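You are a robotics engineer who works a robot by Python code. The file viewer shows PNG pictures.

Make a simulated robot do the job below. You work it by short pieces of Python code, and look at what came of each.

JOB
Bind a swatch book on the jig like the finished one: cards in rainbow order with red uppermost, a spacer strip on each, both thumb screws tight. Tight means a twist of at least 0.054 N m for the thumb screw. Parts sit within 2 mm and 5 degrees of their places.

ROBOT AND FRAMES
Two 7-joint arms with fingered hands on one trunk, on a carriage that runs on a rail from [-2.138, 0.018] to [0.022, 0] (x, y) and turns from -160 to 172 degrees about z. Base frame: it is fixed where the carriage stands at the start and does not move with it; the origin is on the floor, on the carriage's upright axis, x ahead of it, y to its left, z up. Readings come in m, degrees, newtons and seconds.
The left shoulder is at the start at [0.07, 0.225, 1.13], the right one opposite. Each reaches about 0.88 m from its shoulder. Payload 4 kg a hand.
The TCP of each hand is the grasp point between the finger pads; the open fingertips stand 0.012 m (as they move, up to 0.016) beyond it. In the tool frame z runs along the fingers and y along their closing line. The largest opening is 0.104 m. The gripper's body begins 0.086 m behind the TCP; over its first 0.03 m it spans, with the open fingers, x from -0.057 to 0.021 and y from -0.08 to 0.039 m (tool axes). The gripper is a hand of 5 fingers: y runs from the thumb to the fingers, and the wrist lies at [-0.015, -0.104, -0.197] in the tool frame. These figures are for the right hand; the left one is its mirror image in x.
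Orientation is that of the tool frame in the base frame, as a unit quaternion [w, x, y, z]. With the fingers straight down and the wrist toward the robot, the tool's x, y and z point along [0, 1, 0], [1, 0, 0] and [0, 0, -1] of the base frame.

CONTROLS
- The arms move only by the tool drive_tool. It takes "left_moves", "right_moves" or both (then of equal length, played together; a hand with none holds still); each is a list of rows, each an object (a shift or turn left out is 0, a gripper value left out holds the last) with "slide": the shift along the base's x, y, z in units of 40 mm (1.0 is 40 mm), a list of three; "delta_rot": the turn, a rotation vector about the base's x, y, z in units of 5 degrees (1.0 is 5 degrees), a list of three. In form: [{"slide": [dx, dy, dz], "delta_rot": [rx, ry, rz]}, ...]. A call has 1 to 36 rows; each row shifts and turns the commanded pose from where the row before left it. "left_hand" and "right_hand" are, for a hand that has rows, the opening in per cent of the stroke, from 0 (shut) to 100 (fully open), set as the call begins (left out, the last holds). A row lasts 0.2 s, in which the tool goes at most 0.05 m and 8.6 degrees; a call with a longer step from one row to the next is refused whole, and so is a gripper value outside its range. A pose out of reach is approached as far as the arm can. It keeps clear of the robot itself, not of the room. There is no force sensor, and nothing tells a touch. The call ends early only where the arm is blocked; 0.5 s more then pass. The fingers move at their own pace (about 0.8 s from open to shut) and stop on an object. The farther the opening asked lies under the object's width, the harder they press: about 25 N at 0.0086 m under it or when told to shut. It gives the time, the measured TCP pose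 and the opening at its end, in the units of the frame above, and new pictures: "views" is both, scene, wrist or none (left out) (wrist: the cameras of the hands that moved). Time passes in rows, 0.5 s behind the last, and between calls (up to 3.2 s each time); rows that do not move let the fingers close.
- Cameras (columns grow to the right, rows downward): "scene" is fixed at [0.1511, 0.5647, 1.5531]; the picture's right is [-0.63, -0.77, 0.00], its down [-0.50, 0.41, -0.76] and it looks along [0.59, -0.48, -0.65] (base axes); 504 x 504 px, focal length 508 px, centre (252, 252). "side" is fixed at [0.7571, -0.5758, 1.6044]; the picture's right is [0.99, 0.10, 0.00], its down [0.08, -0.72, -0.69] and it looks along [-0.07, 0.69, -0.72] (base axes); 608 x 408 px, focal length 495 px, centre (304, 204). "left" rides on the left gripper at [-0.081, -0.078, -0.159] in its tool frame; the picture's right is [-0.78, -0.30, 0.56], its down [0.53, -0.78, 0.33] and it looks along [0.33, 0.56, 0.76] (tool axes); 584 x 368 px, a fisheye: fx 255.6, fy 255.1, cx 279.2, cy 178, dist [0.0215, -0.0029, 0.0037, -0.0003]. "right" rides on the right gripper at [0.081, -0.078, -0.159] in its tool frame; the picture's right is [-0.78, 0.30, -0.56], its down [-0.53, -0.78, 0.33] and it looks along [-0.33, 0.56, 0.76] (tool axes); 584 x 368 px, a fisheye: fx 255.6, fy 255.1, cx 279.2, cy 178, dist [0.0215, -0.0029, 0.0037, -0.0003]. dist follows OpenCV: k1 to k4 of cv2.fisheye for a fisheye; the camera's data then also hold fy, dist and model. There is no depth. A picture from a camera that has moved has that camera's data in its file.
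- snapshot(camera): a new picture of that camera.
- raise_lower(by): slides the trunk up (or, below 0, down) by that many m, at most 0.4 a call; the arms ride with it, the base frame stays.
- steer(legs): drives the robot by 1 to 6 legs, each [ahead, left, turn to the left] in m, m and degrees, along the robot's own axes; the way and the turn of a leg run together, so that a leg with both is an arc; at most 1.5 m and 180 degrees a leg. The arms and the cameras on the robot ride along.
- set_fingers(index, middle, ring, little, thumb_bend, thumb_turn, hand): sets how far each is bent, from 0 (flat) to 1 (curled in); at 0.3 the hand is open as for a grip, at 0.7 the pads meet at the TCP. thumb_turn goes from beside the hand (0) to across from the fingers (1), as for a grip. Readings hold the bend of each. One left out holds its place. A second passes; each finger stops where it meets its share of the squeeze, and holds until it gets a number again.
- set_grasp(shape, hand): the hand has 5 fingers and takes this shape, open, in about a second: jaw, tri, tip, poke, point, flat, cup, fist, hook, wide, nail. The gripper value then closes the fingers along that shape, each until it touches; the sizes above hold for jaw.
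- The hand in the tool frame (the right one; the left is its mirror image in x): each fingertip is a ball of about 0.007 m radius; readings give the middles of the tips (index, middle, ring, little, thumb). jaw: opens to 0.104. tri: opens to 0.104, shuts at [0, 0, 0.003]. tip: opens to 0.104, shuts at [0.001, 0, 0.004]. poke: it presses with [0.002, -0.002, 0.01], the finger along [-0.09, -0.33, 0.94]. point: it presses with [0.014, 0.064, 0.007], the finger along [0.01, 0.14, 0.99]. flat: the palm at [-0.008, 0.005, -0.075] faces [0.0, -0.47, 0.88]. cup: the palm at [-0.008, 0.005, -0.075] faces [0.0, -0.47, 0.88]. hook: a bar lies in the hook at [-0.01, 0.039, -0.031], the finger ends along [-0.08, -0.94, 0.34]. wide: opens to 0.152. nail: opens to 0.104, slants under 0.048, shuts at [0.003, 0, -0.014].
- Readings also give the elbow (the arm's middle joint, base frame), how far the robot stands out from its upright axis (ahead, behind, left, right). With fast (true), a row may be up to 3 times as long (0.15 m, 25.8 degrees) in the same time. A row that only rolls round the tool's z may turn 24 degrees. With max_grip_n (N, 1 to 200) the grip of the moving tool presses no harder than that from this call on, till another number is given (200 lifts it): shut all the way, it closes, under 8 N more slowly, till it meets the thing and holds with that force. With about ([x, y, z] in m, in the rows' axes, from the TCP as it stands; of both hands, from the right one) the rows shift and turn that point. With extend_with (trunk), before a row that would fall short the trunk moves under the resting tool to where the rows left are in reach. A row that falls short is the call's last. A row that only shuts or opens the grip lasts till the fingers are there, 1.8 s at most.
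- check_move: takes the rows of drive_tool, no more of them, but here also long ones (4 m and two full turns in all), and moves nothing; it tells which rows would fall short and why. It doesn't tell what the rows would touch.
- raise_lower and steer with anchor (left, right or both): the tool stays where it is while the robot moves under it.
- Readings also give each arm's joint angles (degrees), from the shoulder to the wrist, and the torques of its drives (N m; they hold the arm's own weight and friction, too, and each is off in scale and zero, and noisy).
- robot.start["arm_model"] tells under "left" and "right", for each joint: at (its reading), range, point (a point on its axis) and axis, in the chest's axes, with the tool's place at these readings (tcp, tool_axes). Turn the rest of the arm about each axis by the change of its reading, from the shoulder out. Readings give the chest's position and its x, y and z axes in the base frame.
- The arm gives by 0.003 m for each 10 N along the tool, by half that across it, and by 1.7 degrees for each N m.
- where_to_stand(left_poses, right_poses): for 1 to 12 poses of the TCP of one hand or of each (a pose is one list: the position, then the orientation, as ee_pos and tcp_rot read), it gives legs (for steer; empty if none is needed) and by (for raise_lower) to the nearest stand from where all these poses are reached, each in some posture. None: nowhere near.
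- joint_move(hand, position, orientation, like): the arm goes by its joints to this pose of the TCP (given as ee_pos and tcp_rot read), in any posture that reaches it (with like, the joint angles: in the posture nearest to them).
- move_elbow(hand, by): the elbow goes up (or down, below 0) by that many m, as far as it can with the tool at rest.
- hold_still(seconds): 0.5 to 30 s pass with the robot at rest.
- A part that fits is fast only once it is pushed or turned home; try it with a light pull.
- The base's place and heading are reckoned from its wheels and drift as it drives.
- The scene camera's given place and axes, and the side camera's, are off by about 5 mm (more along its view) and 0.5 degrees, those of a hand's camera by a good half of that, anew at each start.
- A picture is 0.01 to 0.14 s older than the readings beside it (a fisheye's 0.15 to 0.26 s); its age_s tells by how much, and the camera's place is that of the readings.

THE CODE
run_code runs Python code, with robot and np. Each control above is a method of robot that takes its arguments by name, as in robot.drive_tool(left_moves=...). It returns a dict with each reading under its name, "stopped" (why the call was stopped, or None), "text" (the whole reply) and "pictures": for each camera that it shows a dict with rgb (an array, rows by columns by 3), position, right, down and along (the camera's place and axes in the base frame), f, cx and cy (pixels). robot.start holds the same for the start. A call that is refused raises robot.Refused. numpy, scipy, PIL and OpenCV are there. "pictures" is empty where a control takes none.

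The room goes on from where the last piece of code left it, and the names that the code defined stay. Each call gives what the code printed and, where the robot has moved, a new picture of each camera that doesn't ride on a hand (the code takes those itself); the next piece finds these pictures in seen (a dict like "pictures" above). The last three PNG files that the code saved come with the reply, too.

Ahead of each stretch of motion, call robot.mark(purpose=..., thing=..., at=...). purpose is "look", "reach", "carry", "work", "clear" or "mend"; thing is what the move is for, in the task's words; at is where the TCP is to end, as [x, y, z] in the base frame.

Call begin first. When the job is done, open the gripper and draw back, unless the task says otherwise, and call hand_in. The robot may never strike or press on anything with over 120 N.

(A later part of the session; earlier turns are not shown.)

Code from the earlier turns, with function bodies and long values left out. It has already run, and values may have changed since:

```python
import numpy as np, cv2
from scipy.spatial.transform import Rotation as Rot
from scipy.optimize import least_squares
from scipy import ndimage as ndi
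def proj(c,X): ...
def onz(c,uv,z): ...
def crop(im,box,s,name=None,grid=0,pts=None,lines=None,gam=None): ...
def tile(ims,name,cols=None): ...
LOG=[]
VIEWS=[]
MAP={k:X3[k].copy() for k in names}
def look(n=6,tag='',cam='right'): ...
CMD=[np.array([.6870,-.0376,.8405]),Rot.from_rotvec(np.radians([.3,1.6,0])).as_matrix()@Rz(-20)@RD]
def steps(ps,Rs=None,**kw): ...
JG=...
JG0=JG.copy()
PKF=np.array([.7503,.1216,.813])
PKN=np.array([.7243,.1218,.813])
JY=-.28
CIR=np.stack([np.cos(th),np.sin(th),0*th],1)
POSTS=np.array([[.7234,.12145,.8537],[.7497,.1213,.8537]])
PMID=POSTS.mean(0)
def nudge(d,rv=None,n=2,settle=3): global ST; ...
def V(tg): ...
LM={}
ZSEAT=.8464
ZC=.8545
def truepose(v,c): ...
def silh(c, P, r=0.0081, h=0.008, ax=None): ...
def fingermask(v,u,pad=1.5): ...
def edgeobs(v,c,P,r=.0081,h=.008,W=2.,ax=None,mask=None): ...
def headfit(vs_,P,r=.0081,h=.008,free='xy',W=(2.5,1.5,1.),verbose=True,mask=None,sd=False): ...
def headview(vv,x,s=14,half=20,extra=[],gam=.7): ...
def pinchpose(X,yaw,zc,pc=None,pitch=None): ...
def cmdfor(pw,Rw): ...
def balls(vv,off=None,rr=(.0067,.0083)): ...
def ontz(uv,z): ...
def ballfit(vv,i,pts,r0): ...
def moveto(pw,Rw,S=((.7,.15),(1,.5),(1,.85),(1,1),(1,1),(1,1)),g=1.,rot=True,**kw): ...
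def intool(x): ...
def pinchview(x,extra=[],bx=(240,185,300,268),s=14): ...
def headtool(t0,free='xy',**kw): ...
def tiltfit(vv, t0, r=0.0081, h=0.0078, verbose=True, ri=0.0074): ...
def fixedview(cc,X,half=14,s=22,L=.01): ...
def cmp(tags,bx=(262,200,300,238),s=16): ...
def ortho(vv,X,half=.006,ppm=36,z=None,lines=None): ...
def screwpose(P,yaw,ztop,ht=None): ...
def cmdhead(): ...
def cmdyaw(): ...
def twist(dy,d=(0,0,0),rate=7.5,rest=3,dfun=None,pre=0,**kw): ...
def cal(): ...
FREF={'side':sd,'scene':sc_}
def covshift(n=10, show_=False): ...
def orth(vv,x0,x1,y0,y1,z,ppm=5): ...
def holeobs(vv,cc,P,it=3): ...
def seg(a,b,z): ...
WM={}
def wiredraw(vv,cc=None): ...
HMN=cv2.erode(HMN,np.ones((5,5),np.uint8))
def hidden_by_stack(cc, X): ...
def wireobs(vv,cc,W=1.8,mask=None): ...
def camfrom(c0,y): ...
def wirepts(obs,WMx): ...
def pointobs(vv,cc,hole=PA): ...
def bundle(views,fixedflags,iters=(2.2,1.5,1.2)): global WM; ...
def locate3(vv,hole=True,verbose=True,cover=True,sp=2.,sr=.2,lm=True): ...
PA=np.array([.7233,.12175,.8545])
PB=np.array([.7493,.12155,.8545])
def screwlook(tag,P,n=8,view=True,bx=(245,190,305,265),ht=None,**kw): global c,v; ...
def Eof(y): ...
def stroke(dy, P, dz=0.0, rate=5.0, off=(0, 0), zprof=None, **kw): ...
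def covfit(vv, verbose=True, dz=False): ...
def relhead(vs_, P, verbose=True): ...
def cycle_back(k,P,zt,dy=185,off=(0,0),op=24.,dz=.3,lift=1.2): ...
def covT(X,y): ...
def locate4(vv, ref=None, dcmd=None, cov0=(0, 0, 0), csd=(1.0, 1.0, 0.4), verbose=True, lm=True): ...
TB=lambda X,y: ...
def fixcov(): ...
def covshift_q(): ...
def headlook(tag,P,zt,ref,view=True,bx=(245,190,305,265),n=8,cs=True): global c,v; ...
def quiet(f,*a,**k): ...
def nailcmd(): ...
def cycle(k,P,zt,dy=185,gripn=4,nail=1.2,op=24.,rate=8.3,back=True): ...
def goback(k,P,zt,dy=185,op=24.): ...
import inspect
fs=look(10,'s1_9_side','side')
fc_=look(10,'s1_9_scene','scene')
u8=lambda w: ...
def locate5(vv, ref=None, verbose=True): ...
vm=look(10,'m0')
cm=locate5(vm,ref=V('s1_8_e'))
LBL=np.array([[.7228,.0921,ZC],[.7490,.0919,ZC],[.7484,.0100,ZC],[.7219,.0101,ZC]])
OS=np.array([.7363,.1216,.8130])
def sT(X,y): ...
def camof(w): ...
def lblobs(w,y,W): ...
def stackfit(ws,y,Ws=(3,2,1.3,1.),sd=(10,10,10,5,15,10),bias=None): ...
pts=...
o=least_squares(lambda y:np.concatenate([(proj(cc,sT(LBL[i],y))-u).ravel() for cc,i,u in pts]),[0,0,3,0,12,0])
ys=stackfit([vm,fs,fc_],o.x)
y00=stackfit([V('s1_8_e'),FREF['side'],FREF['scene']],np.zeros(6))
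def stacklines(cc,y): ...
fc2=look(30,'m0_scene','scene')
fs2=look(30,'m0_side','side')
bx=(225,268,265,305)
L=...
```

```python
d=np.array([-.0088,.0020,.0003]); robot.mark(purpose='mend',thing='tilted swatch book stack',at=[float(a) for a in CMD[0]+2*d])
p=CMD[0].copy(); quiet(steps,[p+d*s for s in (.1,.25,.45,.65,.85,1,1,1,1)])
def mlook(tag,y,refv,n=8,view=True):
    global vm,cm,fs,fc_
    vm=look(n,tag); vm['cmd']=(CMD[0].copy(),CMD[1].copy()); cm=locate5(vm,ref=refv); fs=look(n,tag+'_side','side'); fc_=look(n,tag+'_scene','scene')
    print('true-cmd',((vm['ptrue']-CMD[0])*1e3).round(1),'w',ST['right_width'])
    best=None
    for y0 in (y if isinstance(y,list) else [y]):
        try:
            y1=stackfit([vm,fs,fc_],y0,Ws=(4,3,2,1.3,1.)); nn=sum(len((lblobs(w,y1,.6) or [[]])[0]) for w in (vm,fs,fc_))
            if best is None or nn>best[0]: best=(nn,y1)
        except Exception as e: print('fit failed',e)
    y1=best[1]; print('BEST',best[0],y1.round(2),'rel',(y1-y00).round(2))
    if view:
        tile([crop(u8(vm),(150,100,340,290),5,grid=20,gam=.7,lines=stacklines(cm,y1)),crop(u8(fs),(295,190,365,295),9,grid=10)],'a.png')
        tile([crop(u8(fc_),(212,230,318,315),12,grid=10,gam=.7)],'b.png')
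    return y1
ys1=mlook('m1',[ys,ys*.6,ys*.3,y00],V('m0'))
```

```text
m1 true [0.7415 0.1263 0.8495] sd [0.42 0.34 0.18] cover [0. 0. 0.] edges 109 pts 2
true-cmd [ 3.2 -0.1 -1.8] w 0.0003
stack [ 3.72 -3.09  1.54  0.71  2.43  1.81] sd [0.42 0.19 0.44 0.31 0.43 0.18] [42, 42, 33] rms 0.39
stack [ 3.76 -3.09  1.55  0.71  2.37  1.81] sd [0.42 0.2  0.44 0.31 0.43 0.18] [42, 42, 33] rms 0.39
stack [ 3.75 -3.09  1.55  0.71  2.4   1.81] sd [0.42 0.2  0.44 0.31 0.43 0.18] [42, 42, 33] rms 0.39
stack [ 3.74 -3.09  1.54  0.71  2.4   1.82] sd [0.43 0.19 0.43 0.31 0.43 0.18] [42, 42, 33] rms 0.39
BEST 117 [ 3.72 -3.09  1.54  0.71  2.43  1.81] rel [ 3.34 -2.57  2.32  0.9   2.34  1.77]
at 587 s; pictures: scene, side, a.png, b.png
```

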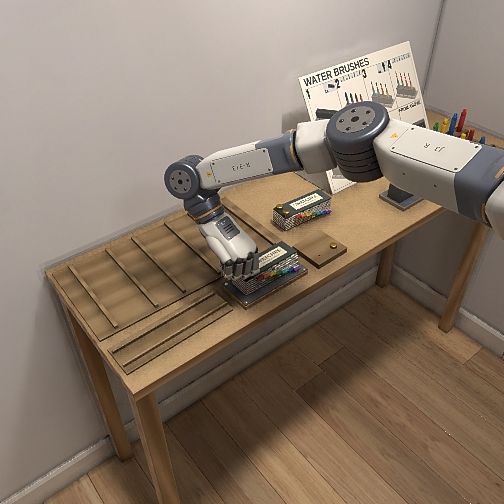

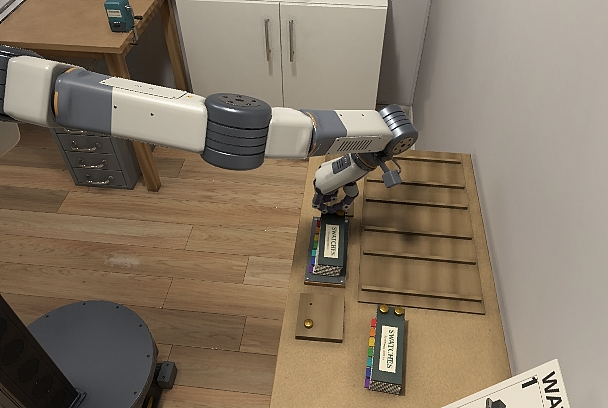

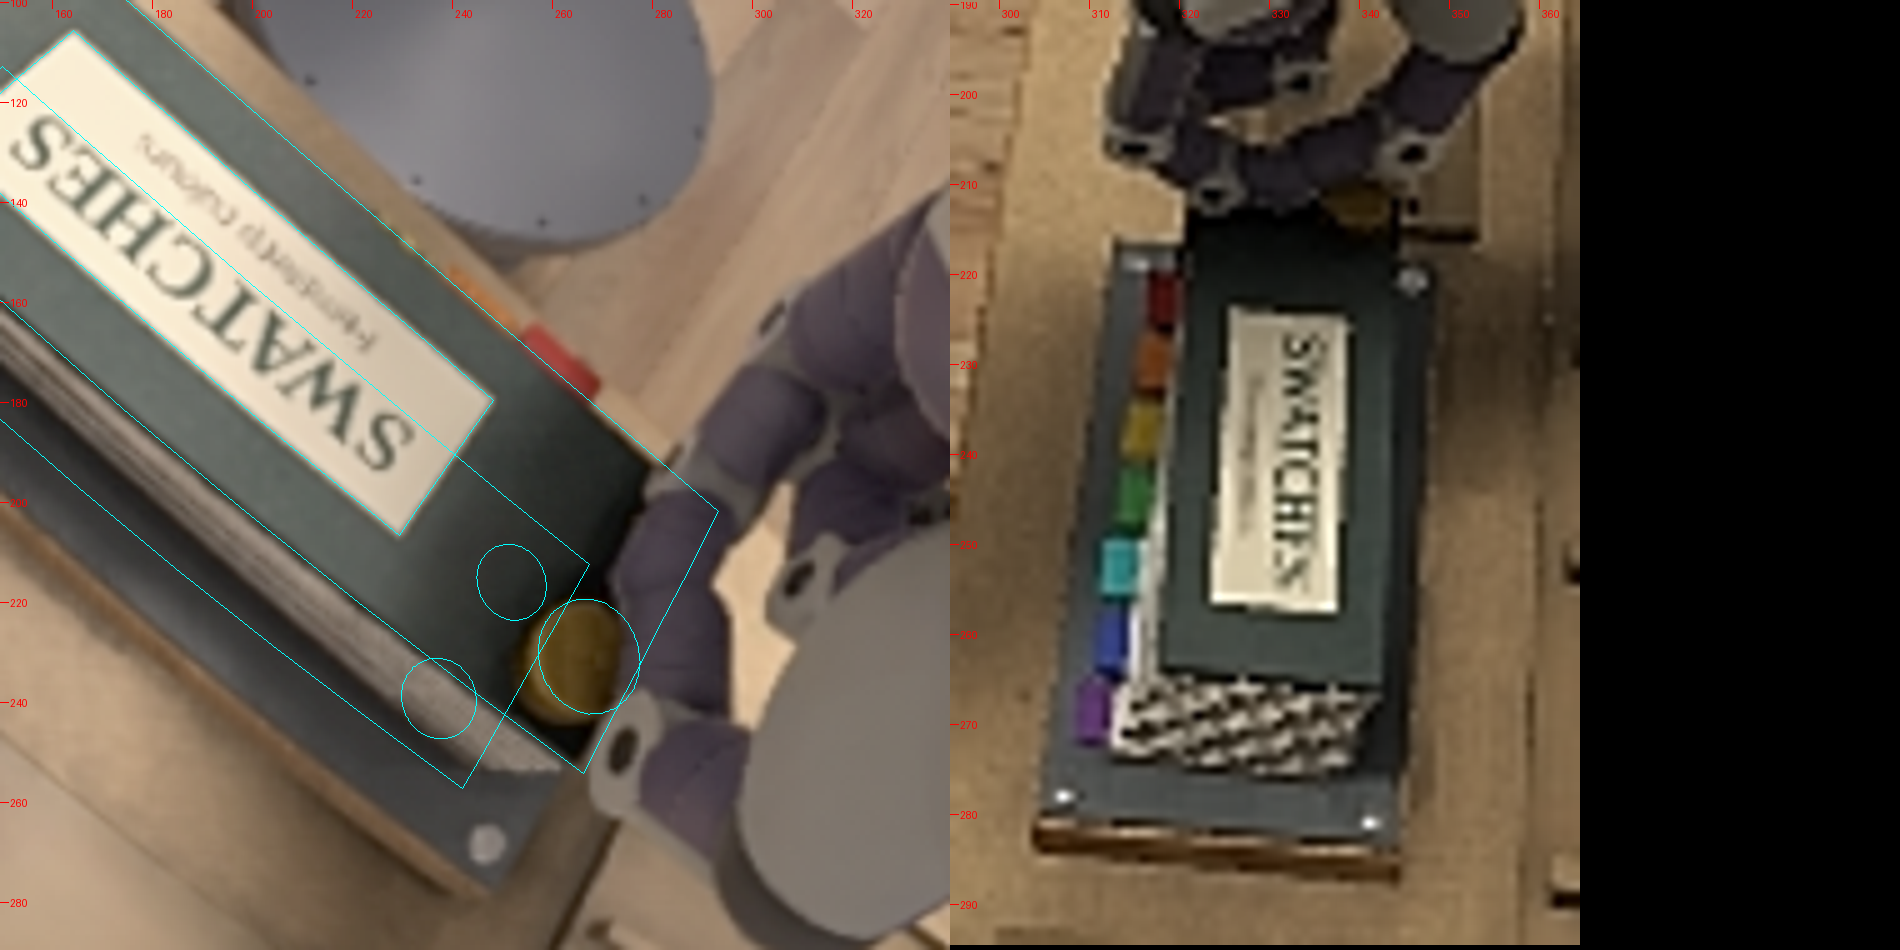

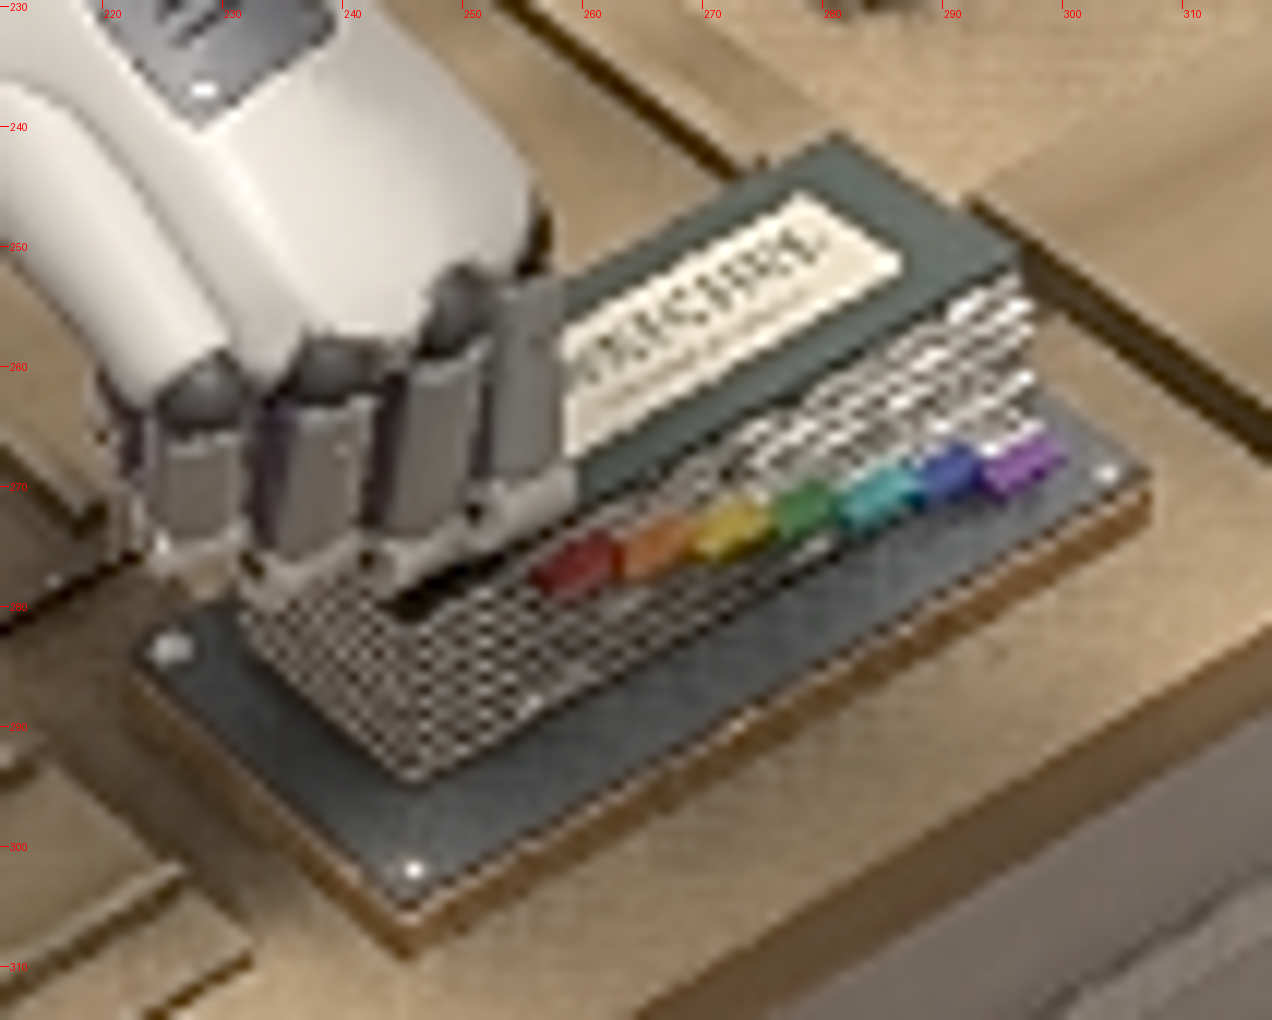

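```python
d=np.array([-.0075,.0035,.0008]); p=CMD[0].copy(); quiet(steps,[p+d*s for s in (.1,.25,.45,.65,.85,1,1,1,1)])
ys2=mlook('m2',[ys1,(ys1+y00)/2,y00],V('m1')); print(fixcov())
```

```text
m2 true [0.7334 0.1299 0.8505] sd [0.41 0.43 0.22] cover [0. 0. 0.] edges 102 pts 2
true-cmd [ 2.6  0.  -1.7] w 0.0003
stack [ 1.72 -1.36 -0.19  0.25 -0.26  2.51] sd [0.42 0.21 0.47 0.33 0.43 0.19] [42, 42, 31] rms 0.41
stack [ 1.67 -1.37 -0.21  0.23 -0.21  2.53] sd [0.42 0.21 0.47 0.33 0.43 0.19] [42, 42, 31] rms 0.41
stack [ 1.68 -1.36 -0.2   0.23 -0.22  2.53] sd [0.42 0.21 0.47 0.33 0.43 0.19] [42, 42, 31] rms 0.41
BEST 115 [ 1.72 -1.36 -0.19  0.25 -0.26  2.51] rel [ 1.34 -0.84  0.6   0.43 -0.35  2.47]
[ 3.96 -0.61  0.  ]
at 598 s; pictures: scene, side, a.png, b.png
```

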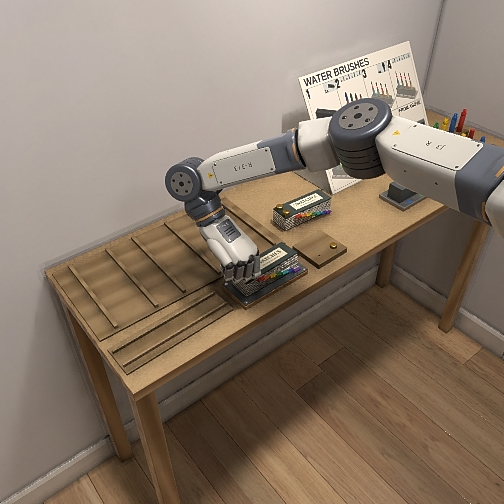

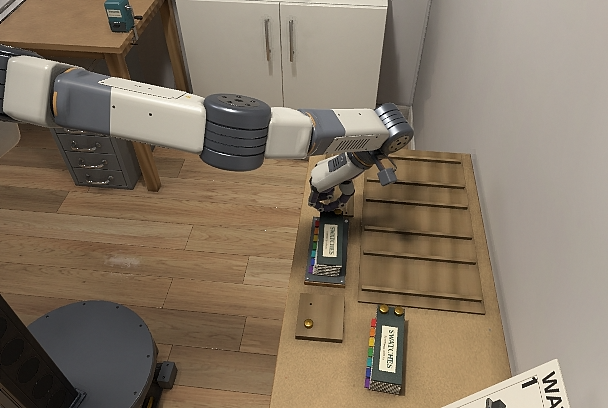

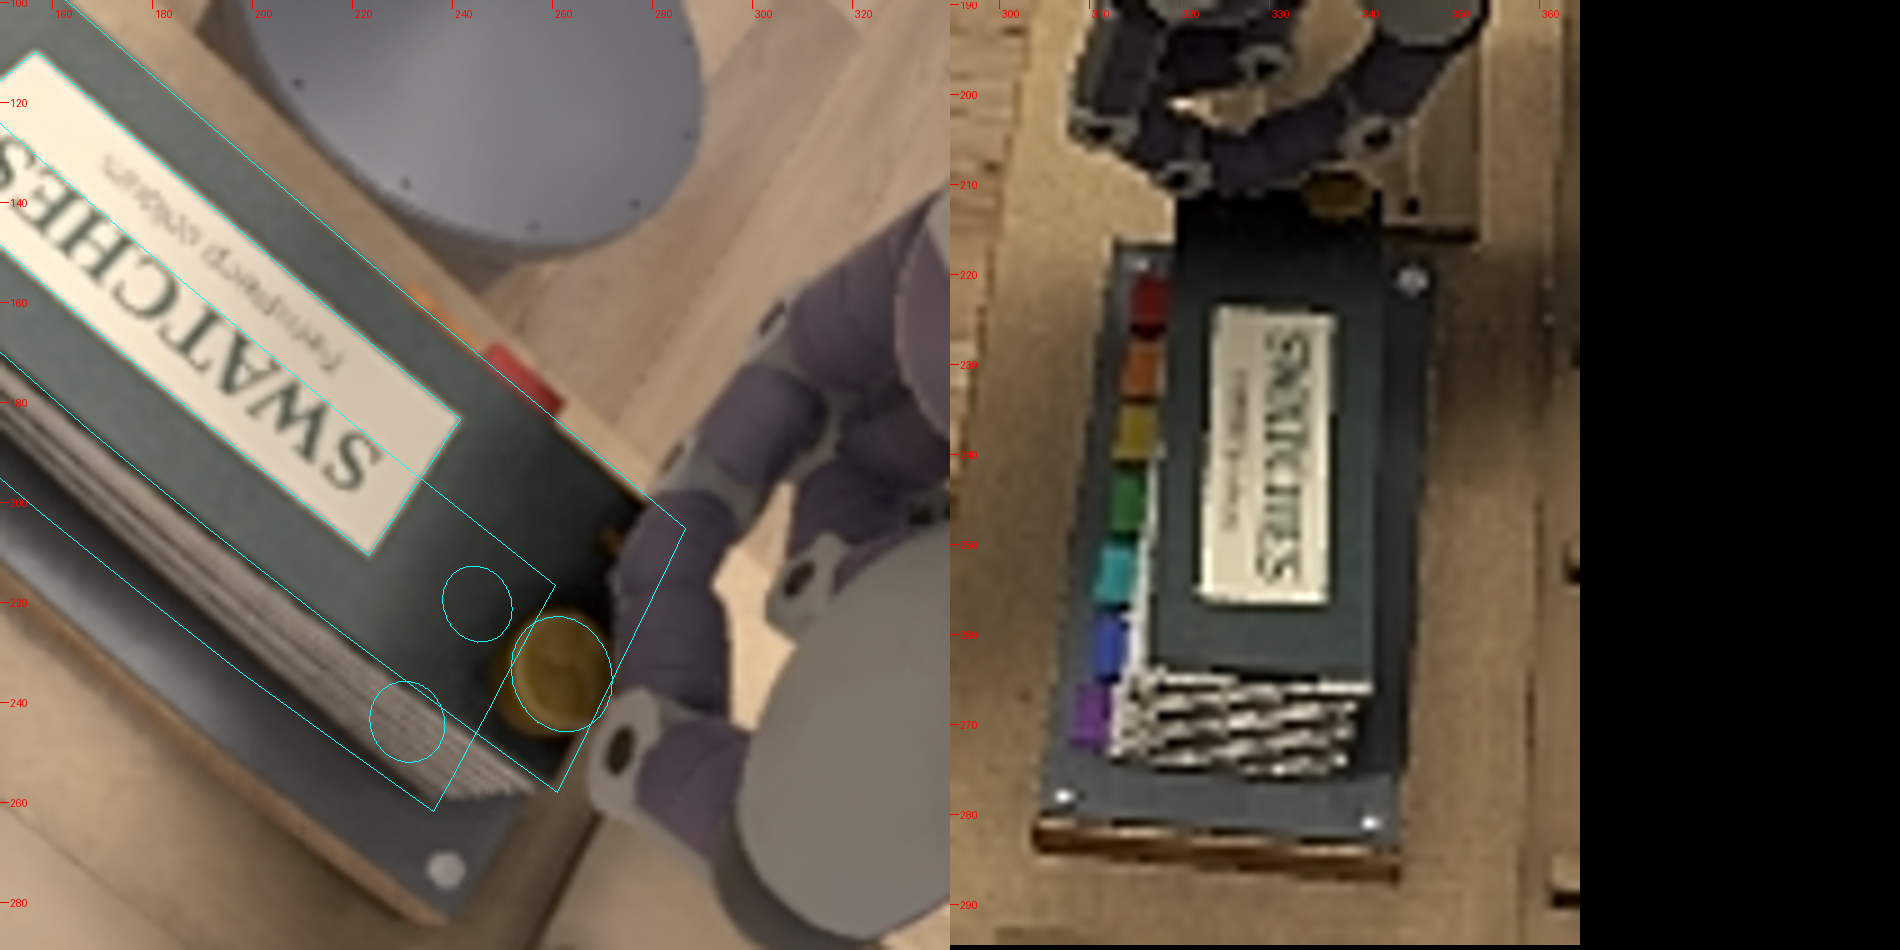

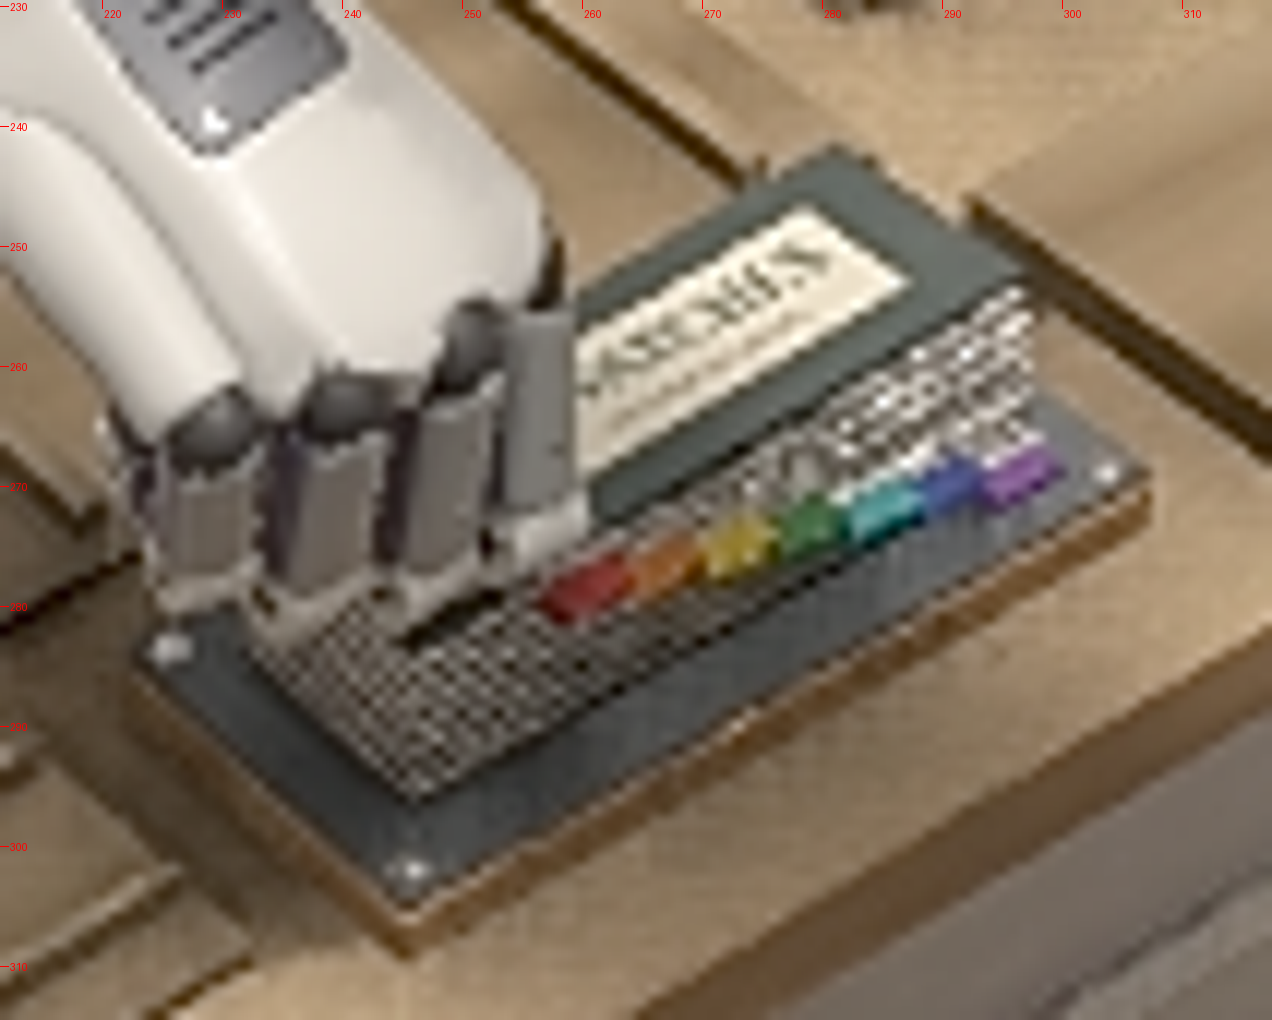

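```python
print(type(LOG),len(LOG)); 
try:
    for r in LOG[-45:]:
        r_=r if isinstance(r,dict) else r[-1]
        print(r_.get('clock'),r_['right_width'],r_['right_bend'],r_['right_fingertips'][0],r_['right_fingertips'][4],r_['right_joint torques'],r_['right_ee_pos'])
except Exception as e: print(e,LOG[-1])
print([k['tag'] for k in VIEWS][170:])
vh=look(40,'m2b'); 
tile([crop(u8(vh),(244,200,284,252),18,grid=5,gam=.5),crop(u8(V('m0')),(244,200,284,252),18,grid=5,gam=.5)],'a.png')
```

```text
, 0.59, -0.01] [0.7432, 0.1204, 0.8539]
429.6 0.0102 [0.74, 0.99, 1.0, 1.0, 0.5, 1.0] [0.0038, 0.0106, -0.0138] [0.0021, -0.0148, -0.0132] [8.48, 4.28, 6.91, 1.13, -0.3, 0.77, -0.07] [0.746, 0.1235, 0.8527]
434.1 0.0093 [0.74, 0.99, 1.0, 1.0, 0.5, 1.0] [0.0041, 0.0111, -0.0131] [0.0021, -0.0148, -0.0132] [-0.22, 4.8, 8.83, 1.15, -0.73, 0.17, -0.01] [0.7493, 0.1162, 0.8544]
435.2 0.0092 [0.74, 0.99, 1.0, 1.0, 0.5, 1.0] [0.0041, 0.0111, -0.0131] [0.0029, -0.0154, -0.0155] [-0.62, 4.86, 9.21, 1.82, -0.6, 0.2, -0.13] [0.7501, 0.1173, 0.8551]
436.5 0.0091 [0.74, 0.99, 1.0, 1.0, 0.5, 1.0] [0.0041, 0.0111, -0.0131] [0.0031, -0.0136, -0.0149] [-1.2, 3.68, 8.13, 2.55, -0.41, 0.06, -0.1] [0.7487, 0.1177, 0.8551]
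441.0 0.0085 [0.74, 0.99, 1.0, 1.0, 0.5, 1.0] [0.0041, 0.0111, -0.0131] [0.002, -0.0135, -0.0136] [6.25, 4.53, 8.51, 2.08, -0.58, 0.54, -0.09] [0.7447, 0.1191, 0.8523]
442.2 0.0088 [0.74, 0.99, 1.0, 1.0, 0.5, 1.0] [0.0041, 0.0111, -0.0131] [0.002, -0.0135, -0.0136] [5.54, 4.75, 8.17, 1.35, -0.3, 0.58, -0.06] [0.7438, 0.1195, 0.8507]
447.3 0.0094 [0.74, 0.99, 1.0, 1.0, 0.5, 1.0] [0.0041, 0.0111, -0.0131] [0.0021, -0.0146, -0.0155] [5.51, 6.48, 5.3, 0.52, 0.11, 0.41, -0.04] [0.7454, 0.1237, 0.852]
449.1 0.026 [0.71, 0.93, 0.95, 0.96, 0.5, 1.0] [0.0023, 0.0197, -0.0141] [0.0021, -0.0199, -0.0155] [6.66, 5.45, 6.15, 0.62, 0.24, 0.67, 0.01] [0.7451, 0.1232, 0.8508]
454.6 0.026 [0.71, 0.93, 0.95, 0.96, 0.5, 1.0] [0.0023, 0.0197, -0.0141] [0.0021, -0.0199, -0.0155] [-1.26, 4.85, 9.31, 2.07, -0.62, 0.28, 0.07] [0.7483, 0.1179, 0.8508]
456.6 0.0115 [0.74, 0.98, 0.99, 1.0, 0.5, 1.0] [0.0045, 0.0121, -0.0131] [0.0035, -0.0152, -0.0151] [-0.93, 4.52, 8.55, 2.25, -0.63, 0.09, 0.0] [0.7484, 0.1178, 0.8512]
462.9 0.0116 [0.74, 0.98, 0.99, 1.0, 0.5, 1.0] [0.0045, 0.0121, -0.0131] [0.0023, -0.015, -0.0153] [7.13, 5.91, 5.76, 0.45, 0.1, 0.46, -0.13] [0.7464, 0.1254, 0.8502]
464.5 0.0252 [0.71, 0.93, 0.95, 0.96, 0.5, 1.0] [0.0019, 0.0196, -0.0129] [0.0014, -0.0208, -0.0144] [7.08, 6.15, 6.57, 0.5, 0.23, 0.72, -0.1] [0.7461, 0.1248, 0.8497]
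470.0 0.0252 [0.71, 0.93, 0.95, 0.96, 0.5, 1.0] [0.0019, 0.0196, -0.0129] [0.0014, -0.0208, -0.0144] [-1.13, 5.51, 9.43, 1.85, -0.79, 0.14, 0.01] [0.7487, 0.1176, 0.8505]
471.8 0.0104 [0.74, 0.98, 0.99, 1.0, 0.5, 1.0] [0.0029, 0.0118, -0.0132] [0.0029, -0.0138, -0.0145] [-0.4, 5.15, 8.95, 1.64, -0.72, 0.2, 0.04] [0.7486, 0.1176, 0.8505]
477.3 0.0103 [0.74, 0.98, 1.0, 1.0, 0.5, 1.0] [0.0029, 0.0118, -0.0132] [0.0029, -0.0138, -0.0145] [7.06, 6.53, 6.83, 0.13, 0.15, 0.62, -0.13] [0.746, 0.1246, 0.8504]
478.8 0.0244 [0.71, 0.93, 0.95, 0.96, 0.5, 1.0] [0.0016, 0.0193, -0.0128] [0.002, -0.0209, -0.0152] [6.44, 6.11, 6.49, 0.85, 0.2, 0.69, 0.0] [0.746, 0.1246, 0.8507]
484.3 0.0244 [0.71, 0.93, 0.95, 0.96, 0.5, 1.0] [0.0016, 0.0193, -0.0128] [0.0016, -0.0192, -0.0149] [-0.74, 4.28, 9.24, 2.15, -0.69, 0.22, 0.03] [0.7493, 0.1179, 0.8523]
485.8 0.0107 [0.74, 0.97, 0.99, 1.0, 0.5, 1.0] [0.0035, 0.0123, -0.0138] [0.0028, -0.015, -0.0148] [-0.55, 4.79, 8.42, 1.47, -0.54, 0.13, -0.08] [0.7488, 0.1164, 0.8497]
491.4 0.0093 [0.74, 0.98, 1.0, 1.0, 0.5, 1.0] [0.0025, 0.0116, -0.0131] [0.0017, -0.0148, -0.015] [7.38, 5.72, 6.21, 0.19, 0.19, 0.62, -0.12] [0.7468, 0.1259, 0.8497]
493.4 0.0253 [0.71, 0.93, 0.96, 0.96, 0.5, 1.0] [0.0016, 0.0194, -0.0132] [0.0023, -0.0211, -0.0153] [6.59, 5.05, 5.91, -0.08, 0.21, 0.67, -0.1] [0.7469, 0.1259, 0.8495]
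498.9 0.0252 [0.71, 0.93, 0.95, 0.96, 0.5, 1.0] [0.0016, 0.0194, -0.0132] [0.0023, -0.0211, -0.0153] [-0.31, 4.75, 8.62, 2.2, -0.69, 0.2, 0.0] [0.7493, 0.1183, 0.8486]
500.7 0.0107 [0.74, 0.98, 0.99, 1.0, 0.5, 1.0] [0.0027, 0.0122, -0.013] [0.0035, -0.0143, -0.0148] [-0.44, 5.62, 8.82, 1.83, -0.67, 0.11, 0.02] [0.7492, 0.118, 0.8507]
506.2 0.0107 [0.74, 0.98, 0.99, 1.0, 0.5, 1.0] [0.0027, 0.0122, -0.013] [0.0035, -0.0143, -0.0148] [6.98, 6.12, 5.98, 0.16, 0.16, 0.59, -0.02] [0.7459, 0.126, 0.8505]
507.6 0.0248 [0.71, 0.93, 0.95, 0.97, 0.5, 1.0] [0.003, 0.0201, -0.0128] [0.0031, -0.0207, -0.0156] [7.21, 5.99, 6.46, 0.49, 0.17, 0.62, -0.02] [0.746, 0.1258, 0.8504]
513.3 0.0247 [0.71, 0.93, 0.95, 0.96, 0.5, 1.0] [0.003, 0.0201, -0.0128] [0.0031, -0.0207, -0.0156] [-0.72, 6.63, 8.16, 1.78, -0.69, 0.19, 0.07] [0.7488, 0.1188, 0.8486]
515.0 0.0102 [0.74, 0.98, 0.99, 1.0, 0.5, 1.0] [0.0032, 0.0127, -0.0123] [0.0034, -0.014, -0.015] [0.18, 5.72, 8.17, 1.75, -0.72, 0.15, -0.06] [0.7486, 0.1187, 0.849]
520.5 0.0101 [0.74, 0.98, 1.0, 1.0, 0.5, 1.0] [0.0032, 0.0127, -0.0123] [0.0032, -0.015, -0.0155] [6.47, 7.55, 5.94, 0.44, 0.06, 0.45, -0.09] [0.7473, 0.1252, 0.8515]
522.3 0.0248 [0.71, 0.93, 0.95, 0.97, 0.5, 1.0] [0.002, 0.0205, -0.013] [0.003, -0.0209, -0.0157] [6.68, 7.29, 6.44, 0.72, 0.19, 0.68, -0.03] [0.7476, 0.125, 0.8512]
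527.8 0.0248 [0.71, 0.93, 0.95, 0.96, 0.5, 1.0] [0.002, 0.0205, -0.013] [0.003, -0.0209, -0.0157] [-0.4, 7.03, 8.63, 1.68, -0.64, 0.17, -0.11] [0.7487, 0.1188, 0.8497]
529.6 0.0109 [0.74, 0.98, 0.99, 1.0, 0.5, 1.0] [0.0029, 0.0121, -0.0139] [0.0029, -0.0138, -0.0153] [-0.04, 7.07, 8.25, 0.58, -0.64, 0.31, -0.02] [0.7486, 0.1187, 0.8499]
535.1 0.0109 [0.74, 0.98, 1.0, 1.0, 0.5, 1.0] [0.0029, 0.0121, -0.0139] [0.0029, -0.0138, -0.0153] [6.93, 7.19, 6.18, 1.26, 0.12, 0.64, -0.09] [0.7467, 0.1243, 0.8502]
536.6 0.0256 [0.71, 0.93, 0.95, 0.96, 0.5, 1.0] [0.002, 0.0206, -0.0139] [0.0018, -0.02, -0.0152] [6.63, 6.68, 6.11, 0.06, 0.15, 0.75, -0.07] [0.7468, 0.1244, 0.8502]
542.1 0.0251 [0.71, 0.93, 0.95, 0.96, 0.5, 1.0] [0.002, 0.0206, -0.0139] [0.0018, -0.02, -0.0152] [0.52, 6.48, 8.5, 1.06, -0.66, 0.32, 0.03] [0.7502, 0.1178, 0.8513]
543.9 0.0112 [0.74, 0.99, 1.0, 1.0, 0.5, 1.0] [0.0025, 0.0119, -0.0137] [0.0036, -0.0146, -0.0154] [-0.29, 6.8, 8.15, 1.44, -0.61, 0.21, -0.04] [0.7502, 0.1179, 0.8518]
549.4 0.0106 [0.74, 1.0, 1.0, 1.0, 0.5, 1.0] [0.0025, 0.0119, -0.0137] [0.0022, -0.014, -0.0139] [6.15, 7.2, 6.67, 1.12, 0.2, 0.34, -0.02] [0.747, 0.1243, 0.8512]
551.0 0.0253 [0.71, 0.93, 0.96, 0.97, 0.5, 1.0] [0.001, 0.019, -0.0138] [0.0026, -0.0213, -0.0143] [6.38, 8.32, 6.5, 0.25, 0.17, 0.8, -0.06] [0.7481, 0.1244, 0.8494]
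556.5 0.0253 [0.71, 0.93, 0.95, 0.96, 0.5, 1.0] [0.001, 0.019, -0.0138] [0.0026, -0.0213, -0.0143] [0.31, 7.22, 8.41, 1.1, -0.69, 0.31, 0.01] [0.7499, 0.1183, 0.8497]
558.3 0.0095 [0.74, 0.99, 1.0, 1.0, 0.5, 1.0] [0.0029, 0.0124, -0.0132] [0.0034, -0.0145, -0.0147] [-0.79, 6.19, 7.85, 1.1, -0.58, 0.18, -0.1] [0.7486, 0.1166, 0.8518]
564.4 0.0003 [0.77, 1.0, 1.0, 1.0, 0.53, 1.0] [0.0049, 0.0024, -0.0144] [0.0016, -0.0051, -0.0162] [4.57, 9.31, 3.91, -0.39, -1.08, 0.44, 0.04] [0.7472, 0.1276, 0.8531]
583.3 0.0003 [0.77, 0.99, 1.0, 1.0, 0.98, 1.0] [0.0049, 0.0023, -0.014] [0.0001, -0.0038, -0.0149] [5.53, 7.86, 5.83, 0.56, -0.12, 0.56, -0.12] [0.7366, 0.1262, 0.8519]
590.7 0.0003 [0.77, 0.99, 1.0, 1.0, 0.98, 1.0] [0.0049, 0.0023, -0.014] [0.0014, -0.0035, -0.016] [6.03, 8.33, 6.9, 0.32, 0.34, 0.74, -0.11] [0.7298, 0.1305, 0.8517]
['orange_seat', 'orange_rel', 'sp5_down', 'sp5_down2', 'sp5_down2', 'sp5_grip', 'sp5_lift', 'sp5_j1', 'sp5_in', 'sp5_seat', 'sp5_rel', 'red_down', 'red_down1', 'red_grip', 'red_j1', 'red_seat', 'red_rel', 'sp6_down', 'sp6_down1', 'sp6_down2', 'sp6_down3', 'sp6_down4', 'sp6_down5', 'sp6_grip', 'sp6_j1', 'sp6_in', 'sp6_rel', 'front_via', 'front_via2', 'front_hover', 'front_drag', 'front_drag2', 'front_tri', 'front_down', 'front_grip', 'front_j1', 'front_seat', 'front_rel', 'cover_up', 's1_via', 's1_hover', 's1_hover2', 's1_hover3', 's1_down', 's1_down2', 's1_grip', 's1_grip2', 's1_lift', 's1_up', 's1n_hover', 's1n_down', 's1n_grip', 's1n_lift', 's1n_lift2', 's1n_up', 's1_over', 's1_near', 's1_near2', 's1_in1', 's1_t45', 's1_t90', 's1_t135', 's1_back', 's1_back2', 's1_in2', 's1_u90', 's1_u90b', 's1_u180', 's1_o1', 's1_r1', 's1_g2', 's1_e2', 's1_2_o', 's1_2_r', 's1_3_e', 's1_3_o', 's1_3_r', 's1_4_e', 's1_4_o', 's1_4_r', 's1_5_e', 's1_5_o', 's1_5_r', 's1_6_e',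 's1_6_o', 's1_6_r', 's1_7_e', 's1_7_o', 's1_7_r', 's1_8_e', 's1_8_o', 's1_8_r', 's1_9_e', 'm0', 'm1', 'm2']
at 603 s; pictures: a.png
```

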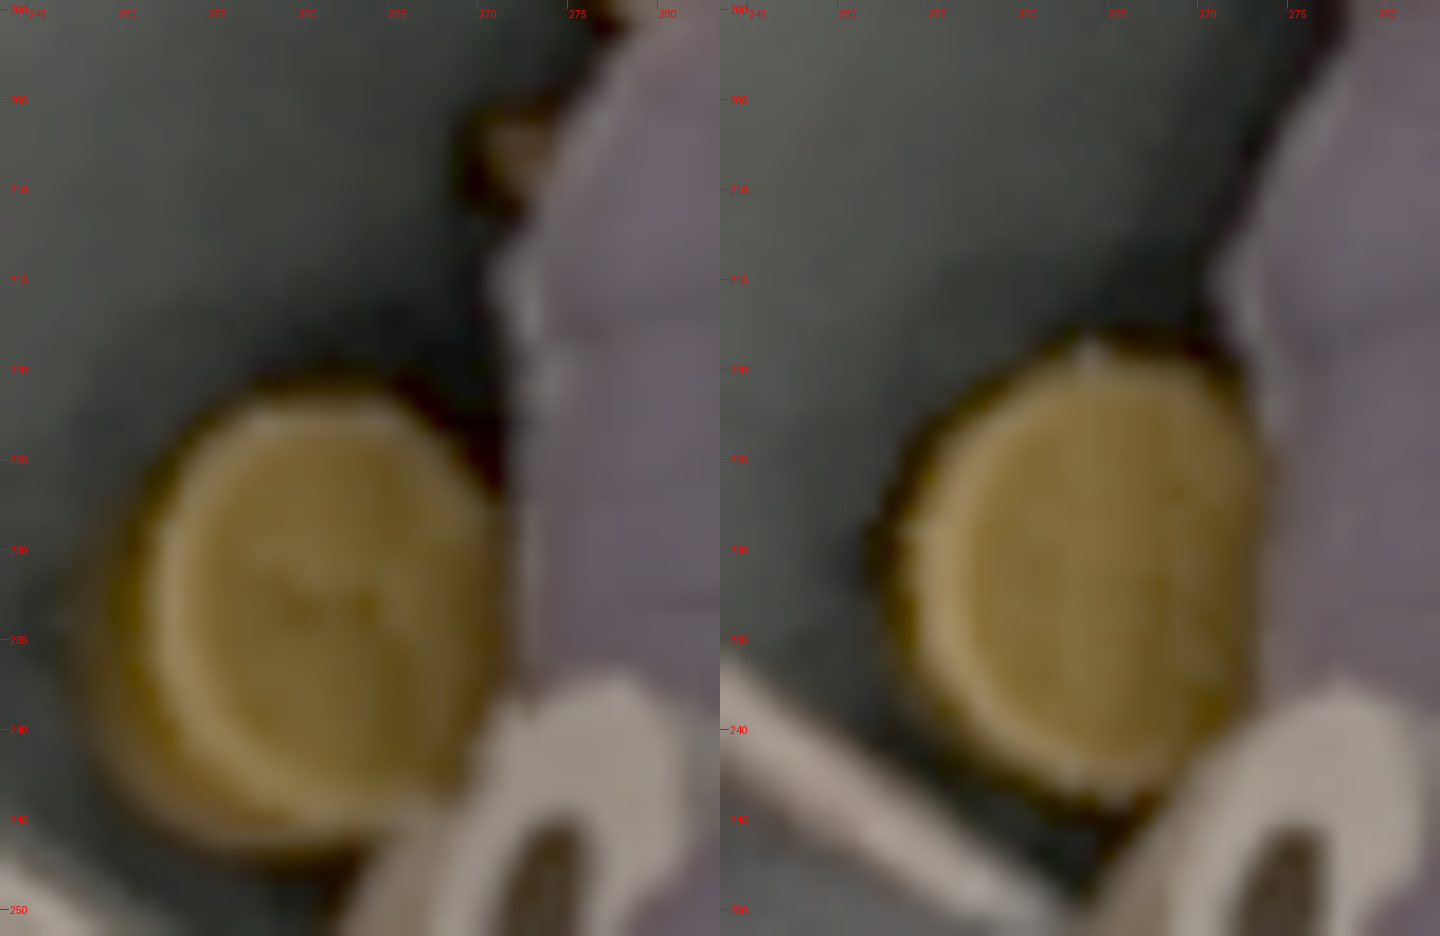

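```python
fs=look(30,'m2_side2','side'); fc_=look(30,'m2_scene2','scene')
tile([crop(u8(fs),(303,215,352,285),13,grid=5,gam=.7),crop(u8(fs),(303,215,352,285),13,grid=5,gam=.7,lines=stacklines(fs,np.zeros(6))[:3])],'a.png')
tile([crop(u8(FREF['scene']),(238,238,305,300),13,grid=5,gam=.7),crop(u8(fc_),(238,238,305,300),13,grid=5,gam=.7)],'b.png')
# tabs: colour centroids
def tabs(w,cam):
    im=w['f32']; hsv=cv2.cvtColor((im/255).astype(np.float32),cv2.COLOR_RGB2HSV); out={}
    for i,(nm,h) in enumerate((('red',358),('orange',24),('yellow',50),('green',125),('teal',180),('blue',228),('purple',288))):
        z=.8545-.0033-.002-i*.005; y=.0965-i*.0158; u=proj(w,np.array([[.7075,y,z]]))[0]
        yy,xx=np.mgrid[int(u[1])-7:int(u[1])+8,int(u[0])-7:int(u[0])+8]; H_=hsv[yy,xx]; dh=np.abs((H_[...,0]-h+180)%360-180)
        wt=np.clip(1.6-dh/10,0,1)*np.clip((H_[...,1]-(.55 if nm in('orange','yellow') else .25))/.15,0,1)
        if wt.sum()>3: cu=np.array([(wt*xx).sum(),(wt*yy).sum()])/wt.sum(); out[nm]=(onz(w,cu,z)[:2]*1e3).round(1),round(float(wt.sum()))
    return out
for cam,w in (('side',fs),('scene',fc_)):
    a,b=tabs(FREF[cam],cam),tabs(w,cam)
    for k in b: print(cam,k,b[k],a.get(k),(b[k][0]-a[k][0]).round(1) if k in a else '')
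def unp(cc,z0,z1,x): pass
vh['pnp']=V('m2')['pnp']
cc=dict(vh['pnp']); cc['rgb']=u8(vh)
tile([crop(u8(vh),(100,90,290,280),8,grid=10,gam=.7,lines=stacklines(cc,np.zeros(6))[:2])],'c.png')
```

```text
side red (array([710.9,  94.8]), 28) (array([708.6,  96. ]), 26) [ 2.3 -1.2]
side orange (array([710.4,  77.2]), 19) (array([709.1,  79.2]), 17) [ 1.3 -2. ]
side yellow (array([710.1,  62. ]), 15) (array([708.4,  62.7]), 18) [ 1.7 -0.7]
side green (array([709.3,  46.5]), 14) None 
side teal (array([708.1,  31. ]), 29) None 
side blue (array([708.6,  16.3]), 23) None 
side purple (array([707. ,  -0.4]), 19) None 
scene red (array([708.1,  98.7]), 24) (array([706.1, 100.2]), 26) [ 2.  -1.5]
scene orange (array([706.3,  81.9]), 26) (array([705.1,  83. ]), 28) [ 1.2 -1.1]
scene yellow (array([706. ,  64.9]), 21) (array([704.3,  67.3]), 23) [ 1.7 -2.4]
scene green (array([706.2,  47.4]), 8) (array([705.1,  47.6]), 6) [ 1.1 -0.2]
scene teal (array([706. ,  33.8]), 23) (array([704.6,  34.4]), 23) [ 1.4 -0.6]
scene blue (array([707.8,  16.4]), 15) (array([706.4,  17.1]), 15) [ 1.4 -0.7]
scene purple (array([705.3,   0.3]), 15) (array([705.5,   0.1]), 16) [-0.2  0.2]
at 611 s; pictures: a.png, b.png, c.png
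```

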